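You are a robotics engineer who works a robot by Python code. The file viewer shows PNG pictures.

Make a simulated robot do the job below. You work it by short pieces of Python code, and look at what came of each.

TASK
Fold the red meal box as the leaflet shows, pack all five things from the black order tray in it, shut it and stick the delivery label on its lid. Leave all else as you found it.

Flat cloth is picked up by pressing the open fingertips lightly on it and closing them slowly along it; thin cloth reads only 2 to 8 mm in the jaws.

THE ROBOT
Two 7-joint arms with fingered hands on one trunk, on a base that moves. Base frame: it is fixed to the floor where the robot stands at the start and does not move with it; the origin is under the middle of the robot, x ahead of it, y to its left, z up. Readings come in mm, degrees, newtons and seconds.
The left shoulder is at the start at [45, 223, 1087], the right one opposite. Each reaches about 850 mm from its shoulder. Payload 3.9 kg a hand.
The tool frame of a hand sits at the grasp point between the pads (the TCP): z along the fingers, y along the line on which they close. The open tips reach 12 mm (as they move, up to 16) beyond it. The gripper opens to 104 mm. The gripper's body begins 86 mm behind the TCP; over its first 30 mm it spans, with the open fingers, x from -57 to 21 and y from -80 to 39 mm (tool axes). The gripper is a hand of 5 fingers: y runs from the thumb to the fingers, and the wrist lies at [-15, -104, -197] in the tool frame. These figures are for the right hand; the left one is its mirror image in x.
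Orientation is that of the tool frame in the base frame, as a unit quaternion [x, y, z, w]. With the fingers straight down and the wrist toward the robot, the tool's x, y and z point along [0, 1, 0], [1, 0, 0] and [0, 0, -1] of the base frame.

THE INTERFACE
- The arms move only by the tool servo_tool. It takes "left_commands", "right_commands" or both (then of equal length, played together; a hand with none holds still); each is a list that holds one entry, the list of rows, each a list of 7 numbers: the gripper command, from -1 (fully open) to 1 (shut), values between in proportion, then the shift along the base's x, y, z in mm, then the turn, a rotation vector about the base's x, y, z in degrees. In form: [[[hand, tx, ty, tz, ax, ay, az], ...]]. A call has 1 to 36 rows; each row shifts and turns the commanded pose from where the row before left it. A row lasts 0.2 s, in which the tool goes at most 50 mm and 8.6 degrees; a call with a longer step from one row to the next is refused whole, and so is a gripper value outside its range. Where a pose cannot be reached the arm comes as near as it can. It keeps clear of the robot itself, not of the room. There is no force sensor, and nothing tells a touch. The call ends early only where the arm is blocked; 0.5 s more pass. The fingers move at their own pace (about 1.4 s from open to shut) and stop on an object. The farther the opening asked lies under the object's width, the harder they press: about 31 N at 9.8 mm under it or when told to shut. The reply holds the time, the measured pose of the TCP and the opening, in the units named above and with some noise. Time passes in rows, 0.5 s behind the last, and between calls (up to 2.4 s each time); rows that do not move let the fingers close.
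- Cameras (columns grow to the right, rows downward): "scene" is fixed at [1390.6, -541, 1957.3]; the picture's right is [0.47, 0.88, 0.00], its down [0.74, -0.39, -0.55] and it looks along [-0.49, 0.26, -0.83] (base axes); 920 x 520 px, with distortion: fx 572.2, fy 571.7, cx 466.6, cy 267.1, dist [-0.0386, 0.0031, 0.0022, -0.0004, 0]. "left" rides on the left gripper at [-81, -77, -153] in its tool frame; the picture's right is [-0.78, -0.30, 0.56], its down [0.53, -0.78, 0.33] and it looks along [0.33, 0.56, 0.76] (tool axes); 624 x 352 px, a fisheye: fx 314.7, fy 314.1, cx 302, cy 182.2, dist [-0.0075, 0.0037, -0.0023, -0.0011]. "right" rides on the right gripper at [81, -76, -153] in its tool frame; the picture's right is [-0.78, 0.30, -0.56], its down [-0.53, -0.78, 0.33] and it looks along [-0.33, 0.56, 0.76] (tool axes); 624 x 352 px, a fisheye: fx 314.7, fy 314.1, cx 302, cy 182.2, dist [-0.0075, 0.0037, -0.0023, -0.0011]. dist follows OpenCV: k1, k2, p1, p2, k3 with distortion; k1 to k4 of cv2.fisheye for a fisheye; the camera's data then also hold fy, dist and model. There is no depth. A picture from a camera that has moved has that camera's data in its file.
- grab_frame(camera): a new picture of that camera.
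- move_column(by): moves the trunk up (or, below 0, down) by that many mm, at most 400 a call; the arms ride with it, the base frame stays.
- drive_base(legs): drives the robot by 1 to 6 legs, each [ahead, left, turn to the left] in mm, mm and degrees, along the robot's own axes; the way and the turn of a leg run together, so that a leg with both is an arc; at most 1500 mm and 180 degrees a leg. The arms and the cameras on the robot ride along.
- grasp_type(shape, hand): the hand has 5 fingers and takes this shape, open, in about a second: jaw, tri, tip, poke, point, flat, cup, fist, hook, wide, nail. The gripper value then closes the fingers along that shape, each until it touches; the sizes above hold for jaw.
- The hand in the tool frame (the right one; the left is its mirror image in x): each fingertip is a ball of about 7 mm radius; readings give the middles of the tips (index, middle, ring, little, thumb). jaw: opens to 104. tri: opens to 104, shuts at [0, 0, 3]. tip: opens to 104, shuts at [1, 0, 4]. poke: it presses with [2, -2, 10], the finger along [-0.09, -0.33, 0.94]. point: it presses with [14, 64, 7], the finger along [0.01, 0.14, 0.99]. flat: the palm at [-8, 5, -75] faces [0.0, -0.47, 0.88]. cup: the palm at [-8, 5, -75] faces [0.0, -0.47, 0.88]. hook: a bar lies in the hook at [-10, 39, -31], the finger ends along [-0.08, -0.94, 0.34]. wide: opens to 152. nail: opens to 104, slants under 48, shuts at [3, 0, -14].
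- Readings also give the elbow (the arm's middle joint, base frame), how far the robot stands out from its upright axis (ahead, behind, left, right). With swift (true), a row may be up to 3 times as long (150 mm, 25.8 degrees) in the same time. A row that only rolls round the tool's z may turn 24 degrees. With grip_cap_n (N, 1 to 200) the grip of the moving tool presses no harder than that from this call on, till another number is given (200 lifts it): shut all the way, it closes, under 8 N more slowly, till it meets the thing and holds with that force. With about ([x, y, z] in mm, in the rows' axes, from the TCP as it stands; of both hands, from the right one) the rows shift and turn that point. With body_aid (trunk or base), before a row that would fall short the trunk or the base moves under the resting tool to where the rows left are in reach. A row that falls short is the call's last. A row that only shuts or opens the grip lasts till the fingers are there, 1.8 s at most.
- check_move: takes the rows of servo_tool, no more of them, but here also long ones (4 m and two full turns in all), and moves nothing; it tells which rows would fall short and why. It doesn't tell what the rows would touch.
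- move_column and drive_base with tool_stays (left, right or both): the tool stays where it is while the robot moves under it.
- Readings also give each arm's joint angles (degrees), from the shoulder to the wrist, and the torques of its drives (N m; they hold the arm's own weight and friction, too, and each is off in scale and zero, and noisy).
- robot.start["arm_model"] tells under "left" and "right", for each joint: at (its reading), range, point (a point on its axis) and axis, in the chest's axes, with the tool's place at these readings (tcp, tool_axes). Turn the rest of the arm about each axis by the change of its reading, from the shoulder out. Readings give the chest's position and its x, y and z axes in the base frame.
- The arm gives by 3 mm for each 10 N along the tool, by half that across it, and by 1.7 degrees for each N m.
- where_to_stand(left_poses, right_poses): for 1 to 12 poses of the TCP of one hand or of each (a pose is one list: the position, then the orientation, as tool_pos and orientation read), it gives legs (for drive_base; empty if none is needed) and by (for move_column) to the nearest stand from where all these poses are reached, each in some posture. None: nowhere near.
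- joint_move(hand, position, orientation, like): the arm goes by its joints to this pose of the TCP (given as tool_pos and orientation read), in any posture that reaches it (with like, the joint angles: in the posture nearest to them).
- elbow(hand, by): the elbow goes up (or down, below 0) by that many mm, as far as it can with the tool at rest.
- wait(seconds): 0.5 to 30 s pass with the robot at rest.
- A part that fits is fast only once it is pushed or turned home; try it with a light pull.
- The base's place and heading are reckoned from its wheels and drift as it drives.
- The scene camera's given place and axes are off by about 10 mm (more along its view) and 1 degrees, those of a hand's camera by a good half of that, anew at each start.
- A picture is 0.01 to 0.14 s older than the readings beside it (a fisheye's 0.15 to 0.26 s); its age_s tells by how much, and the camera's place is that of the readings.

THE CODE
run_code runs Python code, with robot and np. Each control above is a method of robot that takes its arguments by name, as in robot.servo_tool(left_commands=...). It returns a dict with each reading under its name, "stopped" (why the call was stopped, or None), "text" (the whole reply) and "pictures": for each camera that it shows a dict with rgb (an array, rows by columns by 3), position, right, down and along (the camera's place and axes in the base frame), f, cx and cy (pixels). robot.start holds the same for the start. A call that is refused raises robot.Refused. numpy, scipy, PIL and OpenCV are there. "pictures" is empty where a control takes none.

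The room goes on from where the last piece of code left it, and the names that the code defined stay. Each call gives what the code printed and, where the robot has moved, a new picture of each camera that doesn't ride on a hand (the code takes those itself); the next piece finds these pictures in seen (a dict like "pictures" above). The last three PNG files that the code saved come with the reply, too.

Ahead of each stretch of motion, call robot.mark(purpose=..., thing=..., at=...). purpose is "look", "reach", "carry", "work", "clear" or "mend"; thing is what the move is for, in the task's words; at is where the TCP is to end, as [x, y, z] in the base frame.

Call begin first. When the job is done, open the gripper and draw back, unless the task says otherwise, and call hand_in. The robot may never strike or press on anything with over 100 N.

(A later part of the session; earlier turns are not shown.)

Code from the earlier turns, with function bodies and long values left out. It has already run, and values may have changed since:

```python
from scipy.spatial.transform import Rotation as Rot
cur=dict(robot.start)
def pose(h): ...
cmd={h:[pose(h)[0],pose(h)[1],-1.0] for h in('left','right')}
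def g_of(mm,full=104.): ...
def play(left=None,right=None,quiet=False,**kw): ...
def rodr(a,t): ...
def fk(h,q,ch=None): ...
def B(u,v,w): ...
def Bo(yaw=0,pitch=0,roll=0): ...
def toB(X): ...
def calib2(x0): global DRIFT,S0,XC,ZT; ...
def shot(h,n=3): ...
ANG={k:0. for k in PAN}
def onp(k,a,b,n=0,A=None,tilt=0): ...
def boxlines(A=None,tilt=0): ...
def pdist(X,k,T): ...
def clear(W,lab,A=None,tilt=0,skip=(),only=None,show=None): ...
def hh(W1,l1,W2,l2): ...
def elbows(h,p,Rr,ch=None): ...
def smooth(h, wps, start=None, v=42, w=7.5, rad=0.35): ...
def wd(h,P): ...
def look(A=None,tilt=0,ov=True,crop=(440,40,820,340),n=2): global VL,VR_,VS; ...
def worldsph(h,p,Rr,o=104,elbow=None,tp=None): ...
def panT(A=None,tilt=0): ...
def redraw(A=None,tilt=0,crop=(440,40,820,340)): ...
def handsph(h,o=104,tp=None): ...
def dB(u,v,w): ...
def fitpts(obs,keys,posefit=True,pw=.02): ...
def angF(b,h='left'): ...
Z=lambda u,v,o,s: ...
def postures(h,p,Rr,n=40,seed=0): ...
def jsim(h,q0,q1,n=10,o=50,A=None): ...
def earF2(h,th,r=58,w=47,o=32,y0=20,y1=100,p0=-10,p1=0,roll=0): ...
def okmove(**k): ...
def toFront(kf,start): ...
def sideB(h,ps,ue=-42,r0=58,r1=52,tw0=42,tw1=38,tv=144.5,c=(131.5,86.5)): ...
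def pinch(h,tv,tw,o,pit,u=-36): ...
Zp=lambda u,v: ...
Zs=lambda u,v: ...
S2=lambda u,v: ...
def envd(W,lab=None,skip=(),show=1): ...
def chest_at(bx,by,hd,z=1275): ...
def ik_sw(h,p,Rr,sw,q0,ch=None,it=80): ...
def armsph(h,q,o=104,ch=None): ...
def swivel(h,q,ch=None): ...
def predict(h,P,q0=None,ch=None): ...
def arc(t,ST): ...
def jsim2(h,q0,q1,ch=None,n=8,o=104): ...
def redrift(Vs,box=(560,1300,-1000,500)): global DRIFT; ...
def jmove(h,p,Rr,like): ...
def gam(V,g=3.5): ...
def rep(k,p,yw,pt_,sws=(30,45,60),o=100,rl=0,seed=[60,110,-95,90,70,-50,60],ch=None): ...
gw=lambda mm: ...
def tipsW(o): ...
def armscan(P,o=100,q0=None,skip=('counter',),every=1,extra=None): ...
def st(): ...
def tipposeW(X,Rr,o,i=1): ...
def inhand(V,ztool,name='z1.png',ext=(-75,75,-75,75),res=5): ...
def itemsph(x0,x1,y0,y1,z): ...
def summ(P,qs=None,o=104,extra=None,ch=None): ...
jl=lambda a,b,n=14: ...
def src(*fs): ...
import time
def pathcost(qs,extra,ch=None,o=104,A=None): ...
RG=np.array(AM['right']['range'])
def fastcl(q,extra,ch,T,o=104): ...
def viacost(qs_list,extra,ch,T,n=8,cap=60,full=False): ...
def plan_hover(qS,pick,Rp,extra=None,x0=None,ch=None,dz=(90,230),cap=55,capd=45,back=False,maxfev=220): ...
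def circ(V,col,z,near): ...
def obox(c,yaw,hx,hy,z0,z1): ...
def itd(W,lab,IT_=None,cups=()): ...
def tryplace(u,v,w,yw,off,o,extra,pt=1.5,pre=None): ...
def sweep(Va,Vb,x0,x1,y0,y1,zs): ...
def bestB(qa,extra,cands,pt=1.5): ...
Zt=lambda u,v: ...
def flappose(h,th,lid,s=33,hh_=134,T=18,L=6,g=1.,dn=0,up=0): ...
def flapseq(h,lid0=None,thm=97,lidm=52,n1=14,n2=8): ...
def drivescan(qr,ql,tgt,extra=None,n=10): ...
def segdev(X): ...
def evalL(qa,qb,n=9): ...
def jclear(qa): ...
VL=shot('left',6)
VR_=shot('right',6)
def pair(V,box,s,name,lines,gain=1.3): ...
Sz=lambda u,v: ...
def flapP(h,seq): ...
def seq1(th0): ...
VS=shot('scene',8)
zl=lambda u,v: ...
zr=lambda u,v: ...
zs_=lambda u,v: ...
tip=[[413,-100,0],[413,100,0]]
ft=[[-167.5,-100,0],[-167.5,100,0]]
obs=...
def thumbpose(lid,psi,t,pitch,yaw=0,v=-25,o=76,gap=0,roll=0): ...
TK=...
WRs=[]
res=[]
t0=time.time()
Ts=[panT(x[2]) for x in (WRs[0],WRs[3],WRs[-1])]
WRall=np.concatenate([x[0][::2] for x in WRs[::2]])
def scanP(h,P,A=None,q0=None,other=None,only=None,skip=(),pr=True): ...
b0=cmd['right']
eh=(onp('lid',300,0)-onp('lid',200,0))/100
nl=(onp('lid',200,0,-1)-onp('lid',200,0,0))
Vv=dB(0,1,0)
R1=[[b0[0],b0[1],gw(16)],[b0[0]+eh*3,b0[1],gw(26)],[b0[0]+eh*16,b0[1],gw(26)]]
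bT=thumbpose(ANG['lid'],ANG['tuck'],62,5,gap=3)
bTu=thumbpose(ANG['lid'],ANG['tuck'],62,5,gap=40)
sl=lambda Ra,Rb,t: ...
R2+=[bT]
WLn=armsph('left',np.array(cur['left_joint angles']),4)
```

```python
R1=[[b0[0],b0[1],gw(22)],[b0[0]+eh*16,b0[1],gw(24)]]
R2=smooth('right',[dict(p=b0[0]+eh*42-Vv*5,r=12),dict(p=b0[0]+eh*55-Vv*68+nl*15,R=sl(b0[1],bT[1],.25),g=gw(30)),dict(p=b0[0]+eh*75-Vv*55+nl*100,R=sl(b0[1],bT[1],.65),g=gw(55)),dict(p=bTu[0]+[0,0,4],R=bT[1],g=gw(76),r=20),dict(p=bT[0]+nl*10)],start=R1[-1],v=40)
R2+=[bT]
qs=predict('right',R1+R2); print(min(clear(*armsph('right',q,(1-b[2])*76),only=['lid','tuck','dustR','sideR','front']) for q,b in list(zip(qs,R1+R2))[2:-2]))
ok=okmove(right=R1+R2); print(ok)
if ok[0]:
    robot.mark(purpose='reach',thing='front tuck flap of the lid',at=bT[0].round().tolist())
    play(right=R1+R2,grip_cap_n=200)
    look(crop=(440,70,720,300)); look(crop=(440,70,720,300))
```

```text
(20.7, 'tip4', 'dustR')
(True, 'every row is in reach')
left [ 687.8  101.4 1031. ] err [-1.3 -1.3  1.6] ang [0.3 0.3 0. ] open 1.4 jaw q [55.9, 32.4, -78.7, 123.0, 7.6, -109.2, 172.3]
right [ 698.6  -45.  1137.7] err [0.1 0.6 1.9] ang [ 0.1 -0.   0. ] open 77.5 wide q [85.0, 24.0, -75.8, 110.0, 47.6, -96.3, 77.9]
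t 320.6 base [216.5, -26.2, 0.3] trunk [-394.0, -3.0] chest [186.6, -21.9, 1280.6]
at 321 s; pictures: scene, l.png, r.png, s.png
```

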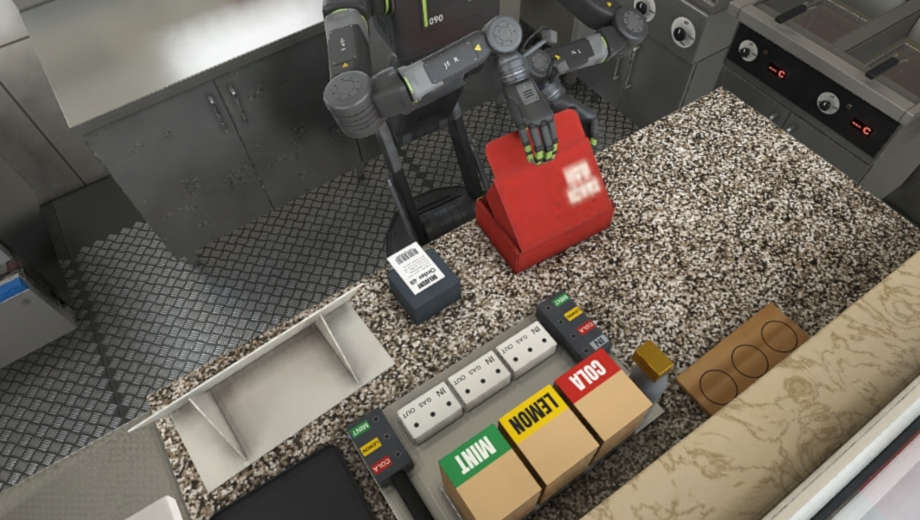

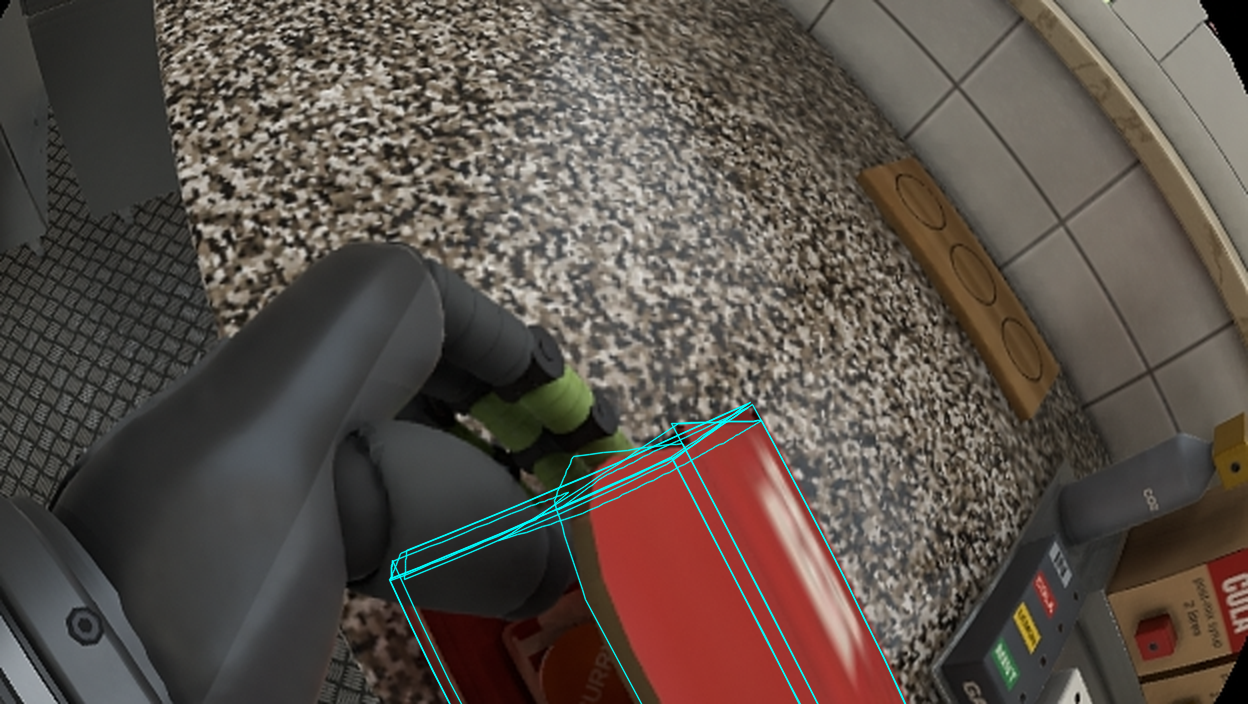

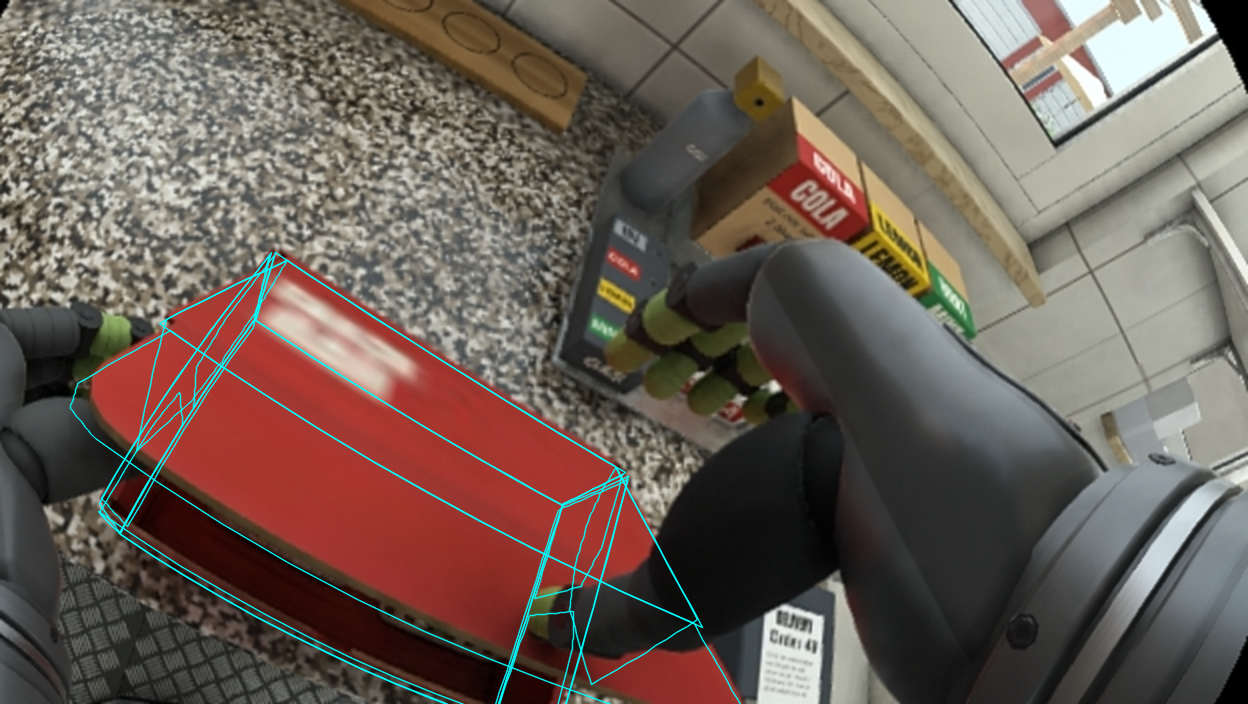

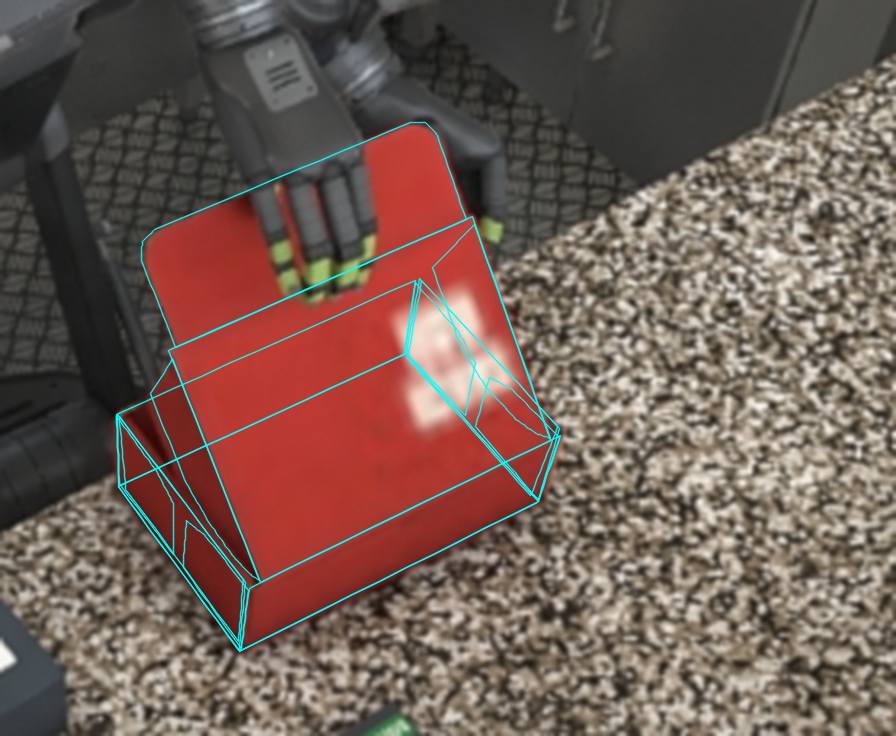

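```python
b0=cmd['left']
def stoppose(yw=-50,pt_=0,rl=-15,v=85,gap=1.5,o_=104):
    S_,lab=handsph('left',o_); Rr=Bo(yw,pt_,rl); Wl=Rr.apply(S_[:,:3]); p=B(130,v,58)-Rr.apply(tipsW(o_)[1]*[-1,1,1]); T=panT()
    for it in range(5): d=pdist(Wl+p,'back',T)-S_[:,3]; p=p+dB(-(d.min()-gap),0,0)
    return [p,Rr,g_of(o_)]
bS=stoppose(-52,0,-15,85,gap=2); print(toB(bS[0]).round())
L1=[[b0[0],b0[1],g_of(22)],[b0[0]+eh*16,b0[1],g_of(24)]]
L2=smooth('left',[dict(p=b0[0]+eh*42+Vv*5,r=12),dict(p=b0[0]+eh*45+Vv*85+nl*5,R=sl(b0[1],bS[1],.2),g=g_of(40)),dict(p=B(75,205,150),R=sl(b0[1],bS[1],.7),g=g_of(90)),dict(p=bS[0]+dB(30,35,30),R=bS[1],g=bS[2]),dict(p=bS[0]+dB(12,4,2))],start=L1[-1],v=40)
L2+=[bS]
TK1=[(49.2,-1,62,5),(50,10,61,5),(51,22,60,6),(52,34,58.5,7),(52.5,46,57.5,8),(53.5,58,56,9)]
PR1_=[thumbpose(*x) for x in TK1]
PLs=L1+L2; nwait=len(PLs)-len(PR1_); print(len(PLs),nwait)
PRs=[cmd['right']]*nwait+PR1_; As=[{}]*nwait+[{'lid':x[0],'tuck':x[1]} for x in TK1]
qr=predict('right',PRs); ql=scanP('left',PLs,As)
print([hh(*armsph('left',a,60),*armsph('right',b,76))[0] for a,b in zip(ql,qr)]); print(okmove(left=PLs,right=PRs))
```

```text
[ 68. 126.  65.]
23 17
0 [-32, 123, 149] [55, 33, -78, 122, 7, -108, 172] mg 0 err 0.0 d 339 (9.0, 'thumb', 'dustL') (112, 'counter', 'tip3') 
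1 [-44, 123, 160] [55, 33, -78, 125, 7, -111, 172] mg 0 err 0.0 d 326 (10.1, 'tip1', 'dustL') (123, 'counter', 'tip3') 
2 [-63, 139, 178] [56, 37, -77, 132, 9, -112, 169] mg 3 err 0.0 d 293 (20.9, 'tip4', 'dustL') (142, 'counter', 'tip3') 
3 [-63, 160, 180] [57, 46, -78, 135, 10, -102, 164] mg 8 err 0.0 d 278 (27.8, 'tip4', 'dustL') (144, 'counter', 'tip3') 
4 [-62, 181, 181] [58, 54, -78, 137, 11, -92, 158] mg 7 err 0.0 d 270 (41.9, 'tip4', 'dustL') (147, 'counter', 'tip3') 
5 [-57, 195, 181] [59, 61, -79, 136, 12, -80, 152] mg 8 err 0.0 d 273 (51.8, 'tip4', 'dustL') (149, 'counter', 'tip3') 
6 [-48, 203, 180] [60, 65, -79, 134, 13, -70, 145] mg 10 err 0.0 d 285 (56.5, 'tip4', 'dustL') (149, 'counter', 'tip3') 
7 [-36, 207, 177] [61, 67, -80, 130, 16, -60, 138] mg 14 err 0.0 d 303 (57.8, 'tip4', 'dustL') (149, 'counter', 'tip3') 
8 [-22, 207, 174] [64, 67, -81, 126, 20, -52, 129] mg 18 err 0.0 d 325 (57.5, 'tip4', 'dustL') (148, 'counter', 'tip2') 
9 [-7, 207, 170] [66, 67, -83, 120, 25, -44, 119] mg 24 err 0.0 d 349 (59.1, 'tip4', 'dustL') (146, 'counter', 'tip2') 
10 [8, 207, 166] [70, 66, -86, 115, 33, -37, 107] mg 29 err 0.0 d 374 (62.0, 'tip4', 'dustL') (145, 'counter', 'tip2') 
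11 [22, 206, 163] [75, 64, -90, 109, 43, -30, 93] mg 35 err 0.0 d 400 (65.8, 'tip4', 'dustL') (143, 'counter', 'tip2') 
12 [37, 206, 159] [81, 61, -97, 102, 58, -25, 75] mg 42 err 0.0 d 428 (70.3, 'tip4', 'dustL') (141, 'counter', 'tip2') 
13 [51, 205, 155] [87, 58, -104, 95, 79, -20, 52] mg 43 err 0.0 d 455 (75.2, 'tip4', 'dustL') (139, 'counter', 'tip2') 
14 [63, 203, 150] [87, 54, -104, 88, 99, -22, 26] mg 43 err 0.0 d 480 (79.0, 'tip4', 'dustL') (135, 'counter', 'tip2') 
15 [72, 199, 143] [83, 51, -98, 82, 110, -28, 8] mg 49 err 0.0 d 503 (76.1, 'tip0', 'sideL') (129, 'counter', 'tip4') 
16 [80, 193, 135] [81, 47, -94, 75, 115, -34, -4] mg 49 err 0.0 d 524 (66.6, 'tip0', 'sideL') (121, 'counter', 'tip4') 
17 [85, 186, 126] [79, 43, -92, 69, 118, -40, -15] mg 46 err 0.0 d 543 (56.1, 'tip0', 'sideL') (113, 'counter', 'tip4') 
18 [89, 178, 116] [78, 38, -90, 62, 120, -46, -24] mg 44 err 0.0 d 561 (46.0, 'tip0', 'back') (104, 'counter', 'tip2') 
19 [93, 170, 106] [78, 33, -89, 55, 121, -52, -32] mg 43 err 0.0 d 577 (38.6, 'tip0', 'back') (93, 'counter', 'tip2') 
20 [93, 156, 91] [77, 28, -89, 48, 121, -56, -39] mg 43 err 0.0 d 591 (28.6, 'tip0', 'back') (77, 'counter', 'tip2') 
21 [80, 130, 67] [76, 27, -90, 52, 119, -52, -37] mg 45 err 0.0 d 584 (13.9, 'tip0', 'back') (53, 'counter', 'tip2') 
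22 [68, 126, 65] [76, 29, -91, 57, 118, -50, -34] mg 46 err 0.0 d 573 (2.0, 'tip0', 'back') (51, 'counter', 'tip2') 
[55.1, 46.6, 49.2, 67.9, 87.7, 102.6, 112.6, 119.1, 123.7, 129.0, 135.4, 142.9, 151.5, 160.6, 168.7, 175.7, 181.4, 186.1, 190.4, 195.1, 184.9, 158.6, 152.2]
(True, 'every row is in reach')
at 321 s; pictures: scene
```

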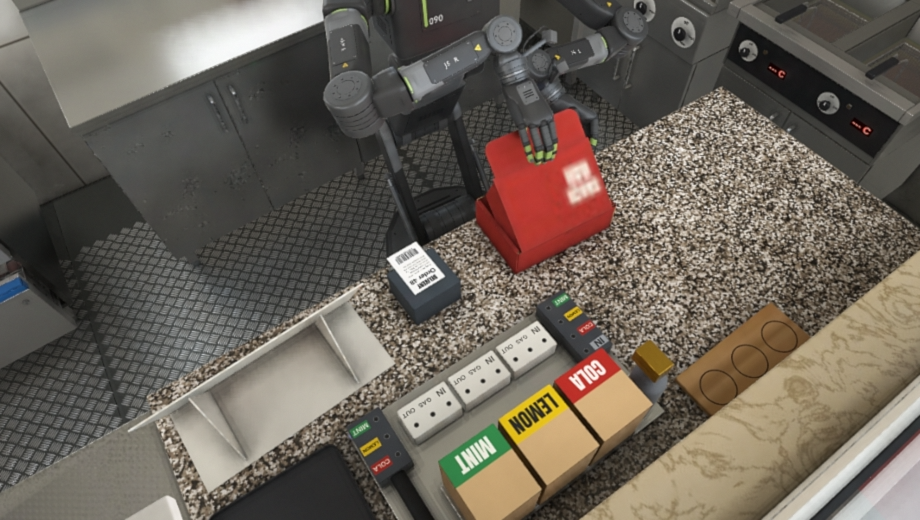

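```python
robot.mark(purpose='work',thing='front tuck flap of the lid',at=PRs[-1][0].round().tolist())
play(left=PLs,right=PRs,grip_cap_n=200)
ANG.update(lid=53.5,tuck=58,dustR=90,dustL=90)
look(crop=(440,70,720,300)); look(crop=(440,70,720,300))
```

```text
left [789.5 106.2 945.2] err [ 0.5 -0.2  0.3] ang [0.1 0.  0. ] open 99.1 jaw q [70.4, 29.7, -79.9, 58.5, 107.2, -54.4, -31.0]
right [ 672.1  -44.9 1069.5] err [1.5 1.1 1.9] ang [ 0.  -0.  -0.1] open 78.0 wide q [77.9, 25.5, -83.1, 118.5, 34.7, -95.7, 86.4]
t 326.9 base [216.5, -26.2, 0.3] trunk [-394.0, -3.0] chest [188.1, -20.9, 1279.5]
at 327 s; pictures: scene, l.png, r.png, s.png
```

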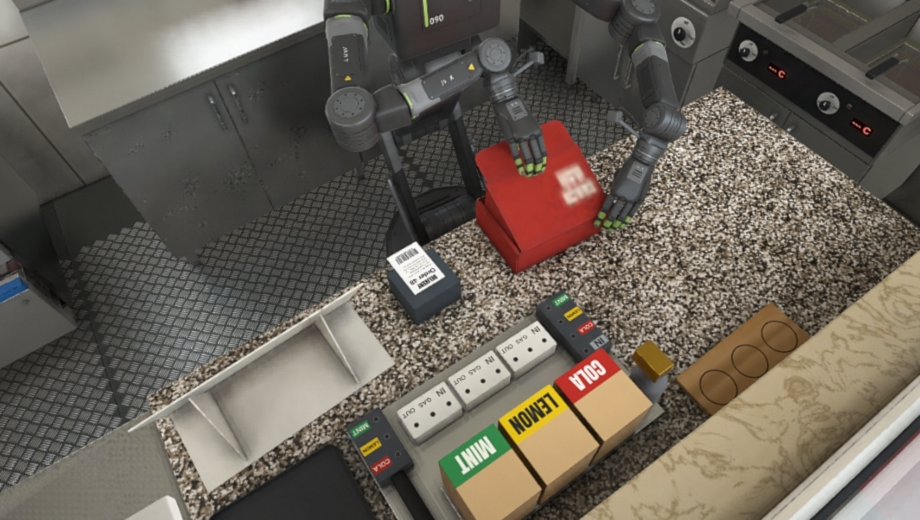

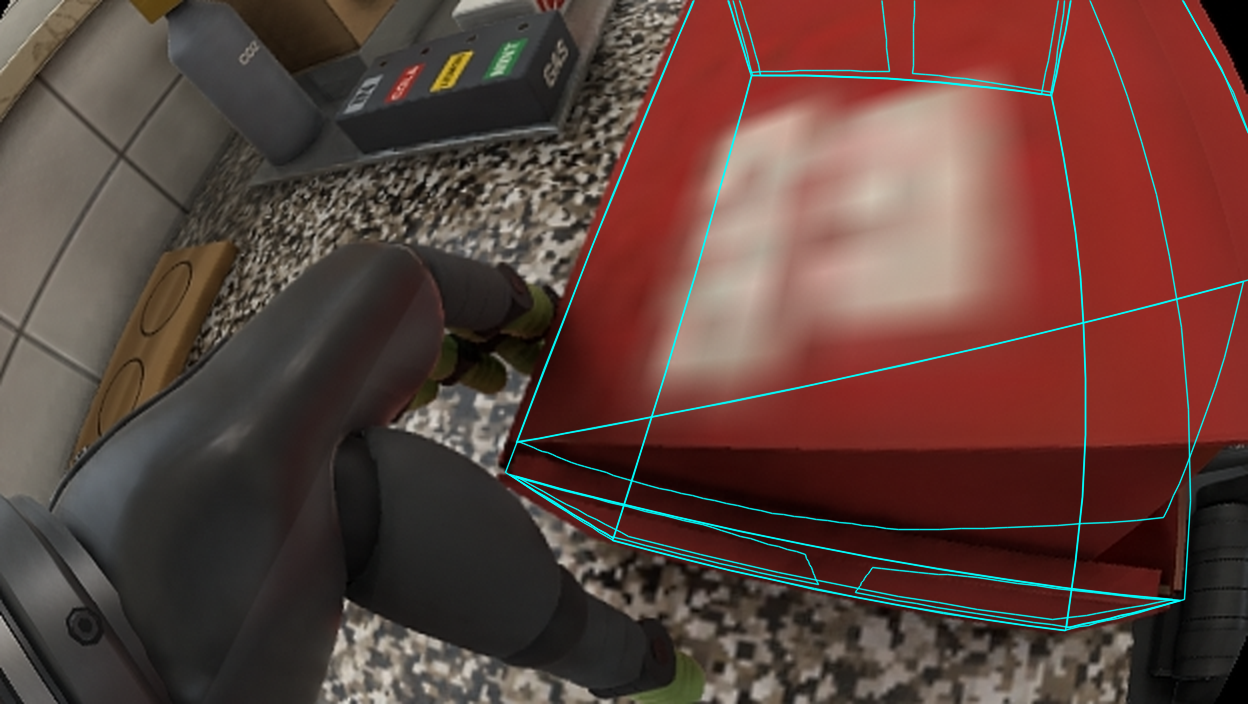

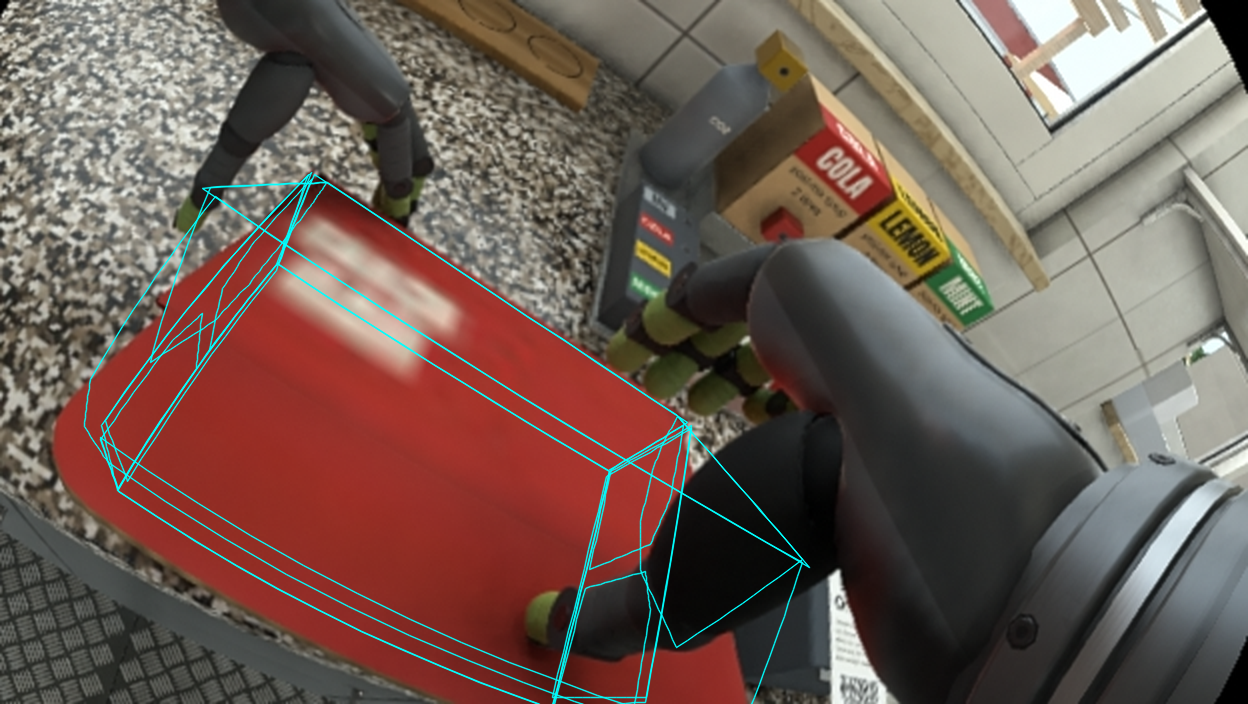

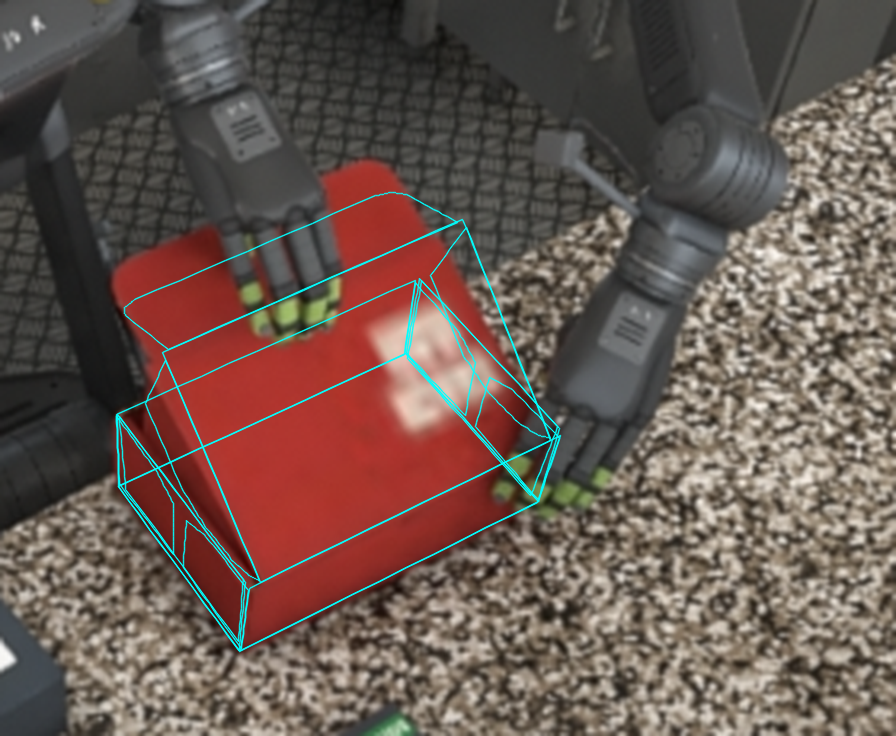

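```python
s2_=lambda u,v: Z(u,v,(0,0),2); sS=lambda u,v: Z(u,v,(440,70),3.2)
lidL=[[170,124.5,-1.5],[337,124.5,-1.5]]; tipo=[[413,-100,-1.5],[413,100,-1.5]]; cr=[[337,-100,-1.5],[337,100,-1.5]]
obs=[(VL,'lid',lidL,s2_(900,449)),(VL,'lid',lidL,s2_(1200,444)),(VR_,'lid',[337,124,-1.5],s2_(158,300)),(VR_,'lid',cr,s2_(390,450)),(VR_,'tuck',tipo,s2_(200,582)),(VR_,'tuck',tipo,s2_(370,680)),(VS,'tuck',tipo,sS(170,243)),(VS,'tuck',tipo,sS(345,164))]
fitpts(obs,['lid','tuck'],posefit=False)
redraw(crop=(440,70,720,300))
p,Rr=pose('right'); th=Rr.apply(cur['right_fingertips'][4])+p; Rm,t=panT()['tuck']; print(toB(th),(th-t)@Rm, cur['right_fingertips'],cur['right_joint torques'])
```

```text
rms 1.05 c [723.4 -20.2 880.2] yaw 0.9 {'lid': 66.9, 'tuck': 2.0}
[-96.5 -24.1 179.2] [377.1 -24.1  -9.1] [[6.7, 45.6, 4.5], [-10.6, 43.9, 3.8], [-27.9, 46.0, 1.0], [-42.4, 45.2, -12.6], [-0.2, -45.9, 3.0]] [12.47, -1.18, 5.73, 1.02, -0.94, -0.13, -0.05]
at 327 s; pictures: l.png, r.png, s.png
```

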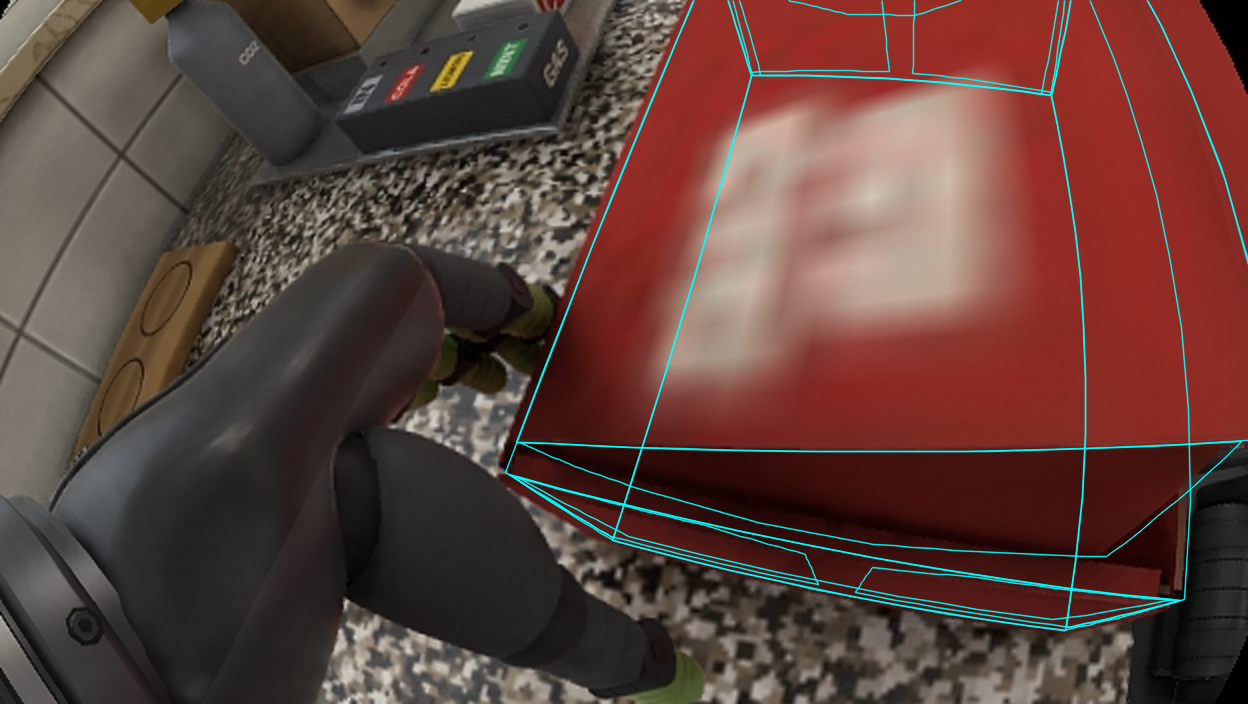

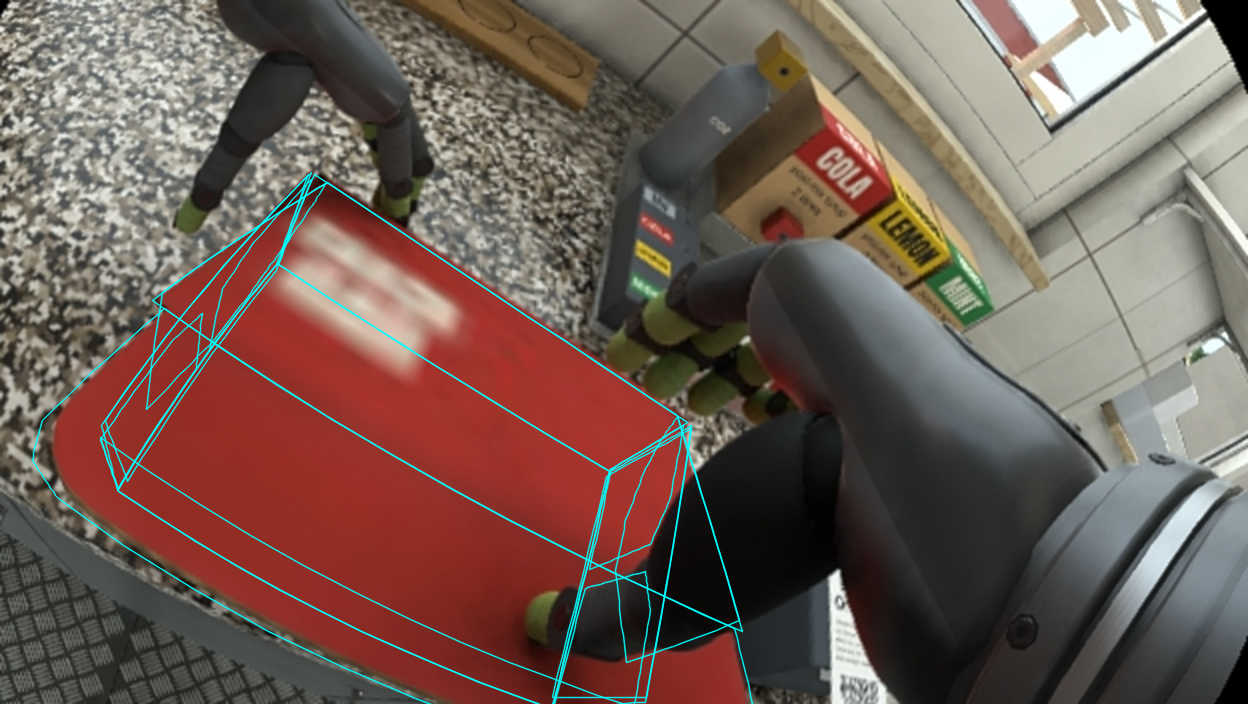

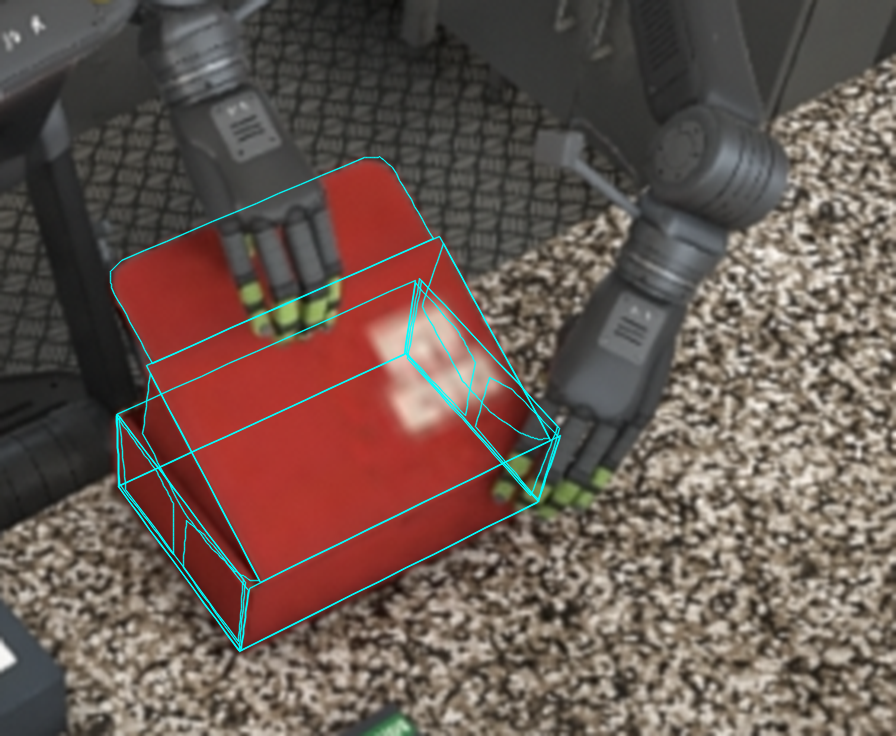

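```python
seq=[(64,1,45,13,-22),(60,0,51,18,-17),(56,0,57,24,-11),(52,0,63,30,-5),(48,0,69,36,0),(45.5,0,74,42,4)]
P=[thumbpose(l,ps,t,pt_,yaw=10*i/5,v=v,o=76-3*i) for i,(l,ps,t,pt_,v) in enumerate(seq)]
As=[{'lid':x[0],'tuck':x[1]} for x in seq]
scanP('right',P,As,other=armsph('left',np.array(cur['left_joint angles']),100),skip=['tip4']); ok=okmove(right=P); print(ok)
def tuckpinch(lid,psi,t=58,skew=0,yaw=12,v=10,g=1.,back=0,dn=0):
    A={'lid':lid,'tuck':psi}; Rm,tt=panT(A)['tuck']; e=Rm@[1,0,0]; n=-Rm@[0,0,1]; ax=Rm@[0,1,0]
    z=-e; y=n; M=np.c_[np.cross(y,z),y,z]; M=rodr(n,np.radians(yaw))@M; M=rodr(-ax,np.radians(skew))@M
    X=Rm@[337+t+back,v,0]+tt+n*dn; return [X-M@[0,0,3.5],Rot.from_matrix(M),g]
for l,ps,sk,bk in((55,0,0,40),(55,0,5,0),(50,30,12,0),(46,65,-3,0),(44,95,-22,0)):
    b=tuckpinch(l,ps,skew=sk,back=bk); A={'lid':l,'tuck':ps}; W,lab=worldsph('right',b[0],b[1],4)
    zz=b[1].apply([0,0,1]); print((l,ps),toB(b[0]).round(),'pitch',round(np.degrees(np.arctan2(zz[0],-zz[2]))),'d',wd('right',[b]),clear(W,lab,A,only=['front','lid','dustR','dustL']),envd(W,lab),[(sw,)+tuple((lambda r:(r[0].round().astype(int).tolist(),round(r[2])))(ik_sw('right',b[0],b[1],sw,[70,40,-80,120,0,-40,90]))) for sw in(-10,)])
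```

```text
0 [-51, -22, 203] [79, 25, -84, 120, 31, -97, 87] mg 18 err 0.0 d 351 (4.2, 'thumb', 'tuck') (184, 'counter', 'tip4') (152.5, 'f0', 'cam')
1 [-51, -16, 223] [80, 25, -84, 122, 28, -97, 88] mg 18 err 0.0 d 340 (3.2, 'thumb', 'tuck') (200, 'counter', 'tip4') (146.4, 'f0', 'cam')
2 [-50, -8, 243] [82, 25, -86, 125, 23, -97, 88] mg 18 err 0.0 d 329 (2.0, 'thumb', 'tuck') (216, 'counter', 'tip4') (139.7, 'f0', 'cam')
3 [-48, -1, 262] [83, 25, -87, 127, 17, -96, 88] mg 17 err 0.0 d 320 (0.7, 'thumb', 'tuck') (232, 'counter', 'tip4') (135.2, 'tip0', 'cam')
4 [-45, 4, 280] [84, 25, -88, 128, 12, -95, 89] mg 16 err 0.0 d 313 (-0.6, 'thumb', 'tuck') (248, 'counter', 'tip4') (134.9, 'tip0', 'cam')
5 [-45, 9, 293] [84, 26, -90, 130, 5, -94, 90] mg 14 err 0.0 d 306 (-0.3, 'thumb', 'tuck') (259, 'counter', 'tip4') (136.3, 'tip0', 'cam')
(True, 'every row is in reach')
(55, 0) [-126.    9.  246.] pitch 53 d [262] (87.6, 'tip1', 'lid') (230, 'counter', 'tip4') [(-10, [68, 22, -104, 138, -31, -109, 96], 6)]
(55, 0) [-94.   9. 222.] pitch 58 d [302] (48.8, 'tip1', 'lid') (204, 'counter', 'thumb') [(-10, [64, 25, -105, 130, -40, -100, 99], 14)]
(50, 30) [-96.   9. 208.] pitch 90 d [401] (49.3, 'tip4', 'lid') (155, 'counter', 'thumb') [(-10, [53, 23, -110, 108, -82, -98, 106], 17)]
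(46, 65) [-86.   9. 185.] pitch 106 d [480] (45.9, 'thumb', 'front') (88, 'counter', 'wrist') [(-10, [47, 20, -107, 88, -99, -100, 116], 15)]
(44, 95) [-66.   9. 165.] pitch 115 d [537] (6.6, 'thumb', 'front') (35, 'counter', 'wrist') [(-10, [44, 14, -103, 70, -107, -104, 125], 11)]
at 327 s; pictures: scene
```

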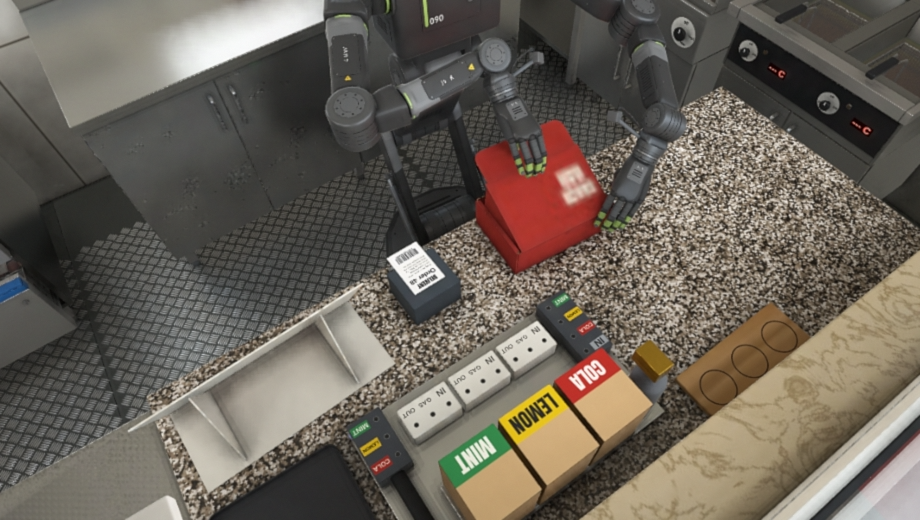

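```python
robot.mark(purpose='mend',thing='front tuck flap of the lid',at=tuckpinch(58,0)[0].round().tolist())
play(right=P[:3])
look(crop=(440,70,720,300)); look(crop=(440,70,720,300))
```

```text
left [789.4 106.1 945.4] err [ 0.4 -0.3  0.5] ang [ 0.   0.1 -0. ] open 101.0 jaw q [70.4, 29.7, -79.8, 58.5, 107.2, -54.4, -31.0]
right [ 673.7  -28.1 1125.1] err [-0.1  1.2  2.2] ang [-0.1 -0.3 -0.2] open 70.0 wide q [82.2, 24.4, -85.6, 125.0, 23.2, -97.7, 88.4]
t 328.2 base [216.5, -26.2, 0.3] trunk [-394.0, -3.0] chest [188.1, -20.9, 1279.5]
at 328 s; pictures: scene, l.png, r.png, s.png
```

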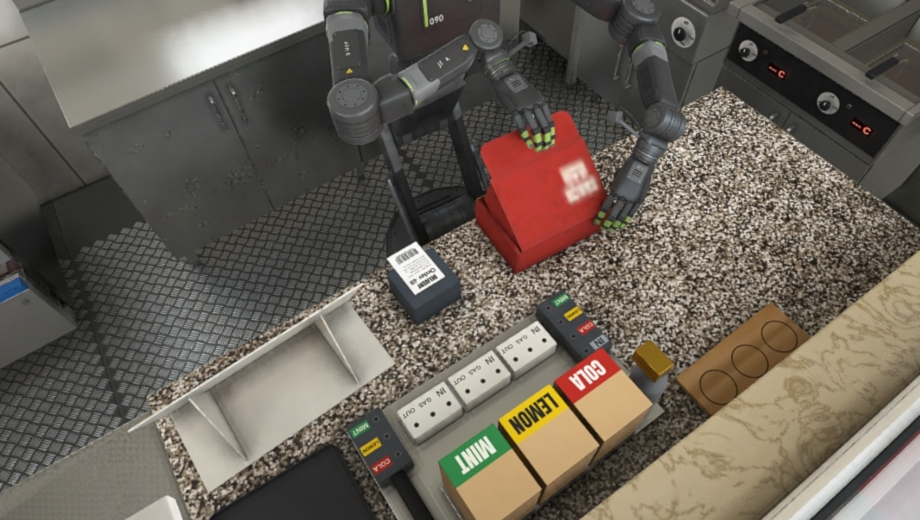

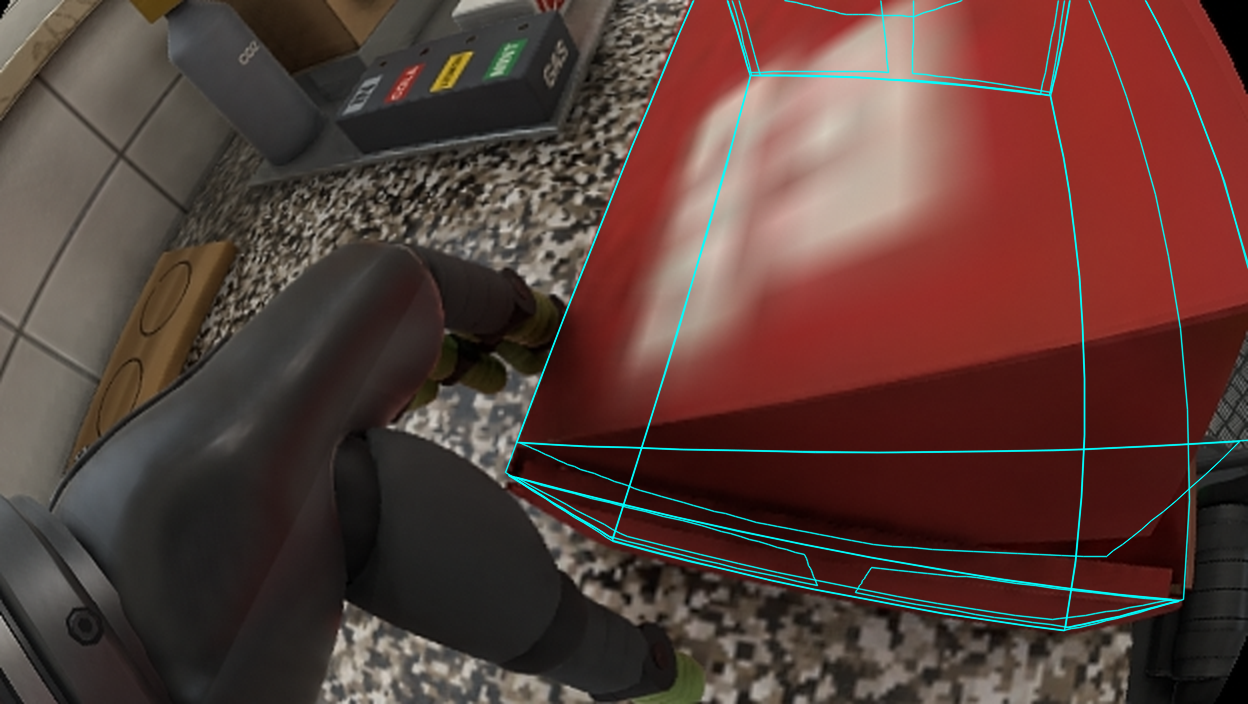

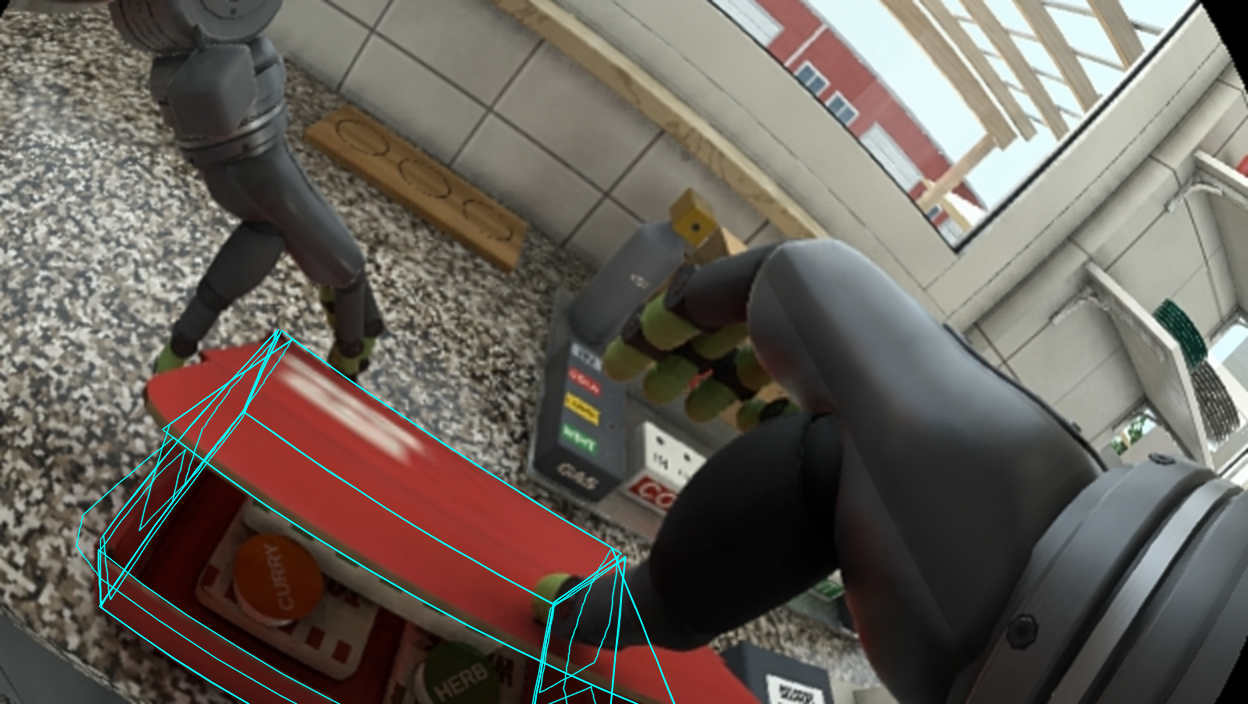

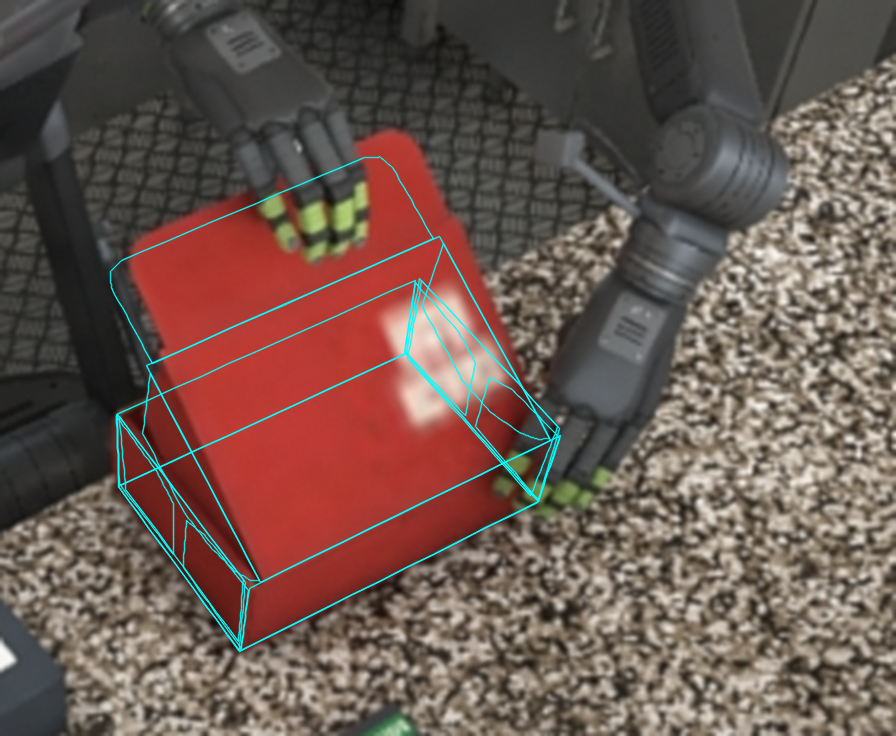

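```python
VS=shot('scene',8); VL=shot('left',4); VR_=shot('right',4)
ANG.update(lid=55.3,tuck=0.)
pair(VS,(462,100,632,282),3.6,'z.png',boxlines(),1.4)
pair(VL,(230,130,624,352),3,'z1.png',boxlines(),2.0); pair(VR_,(40,150,380,352),3.2,'z2.png',boxlines(),1.5)
```

```text
at 328 s; pictures: z.png, z1.png, z2.png
```

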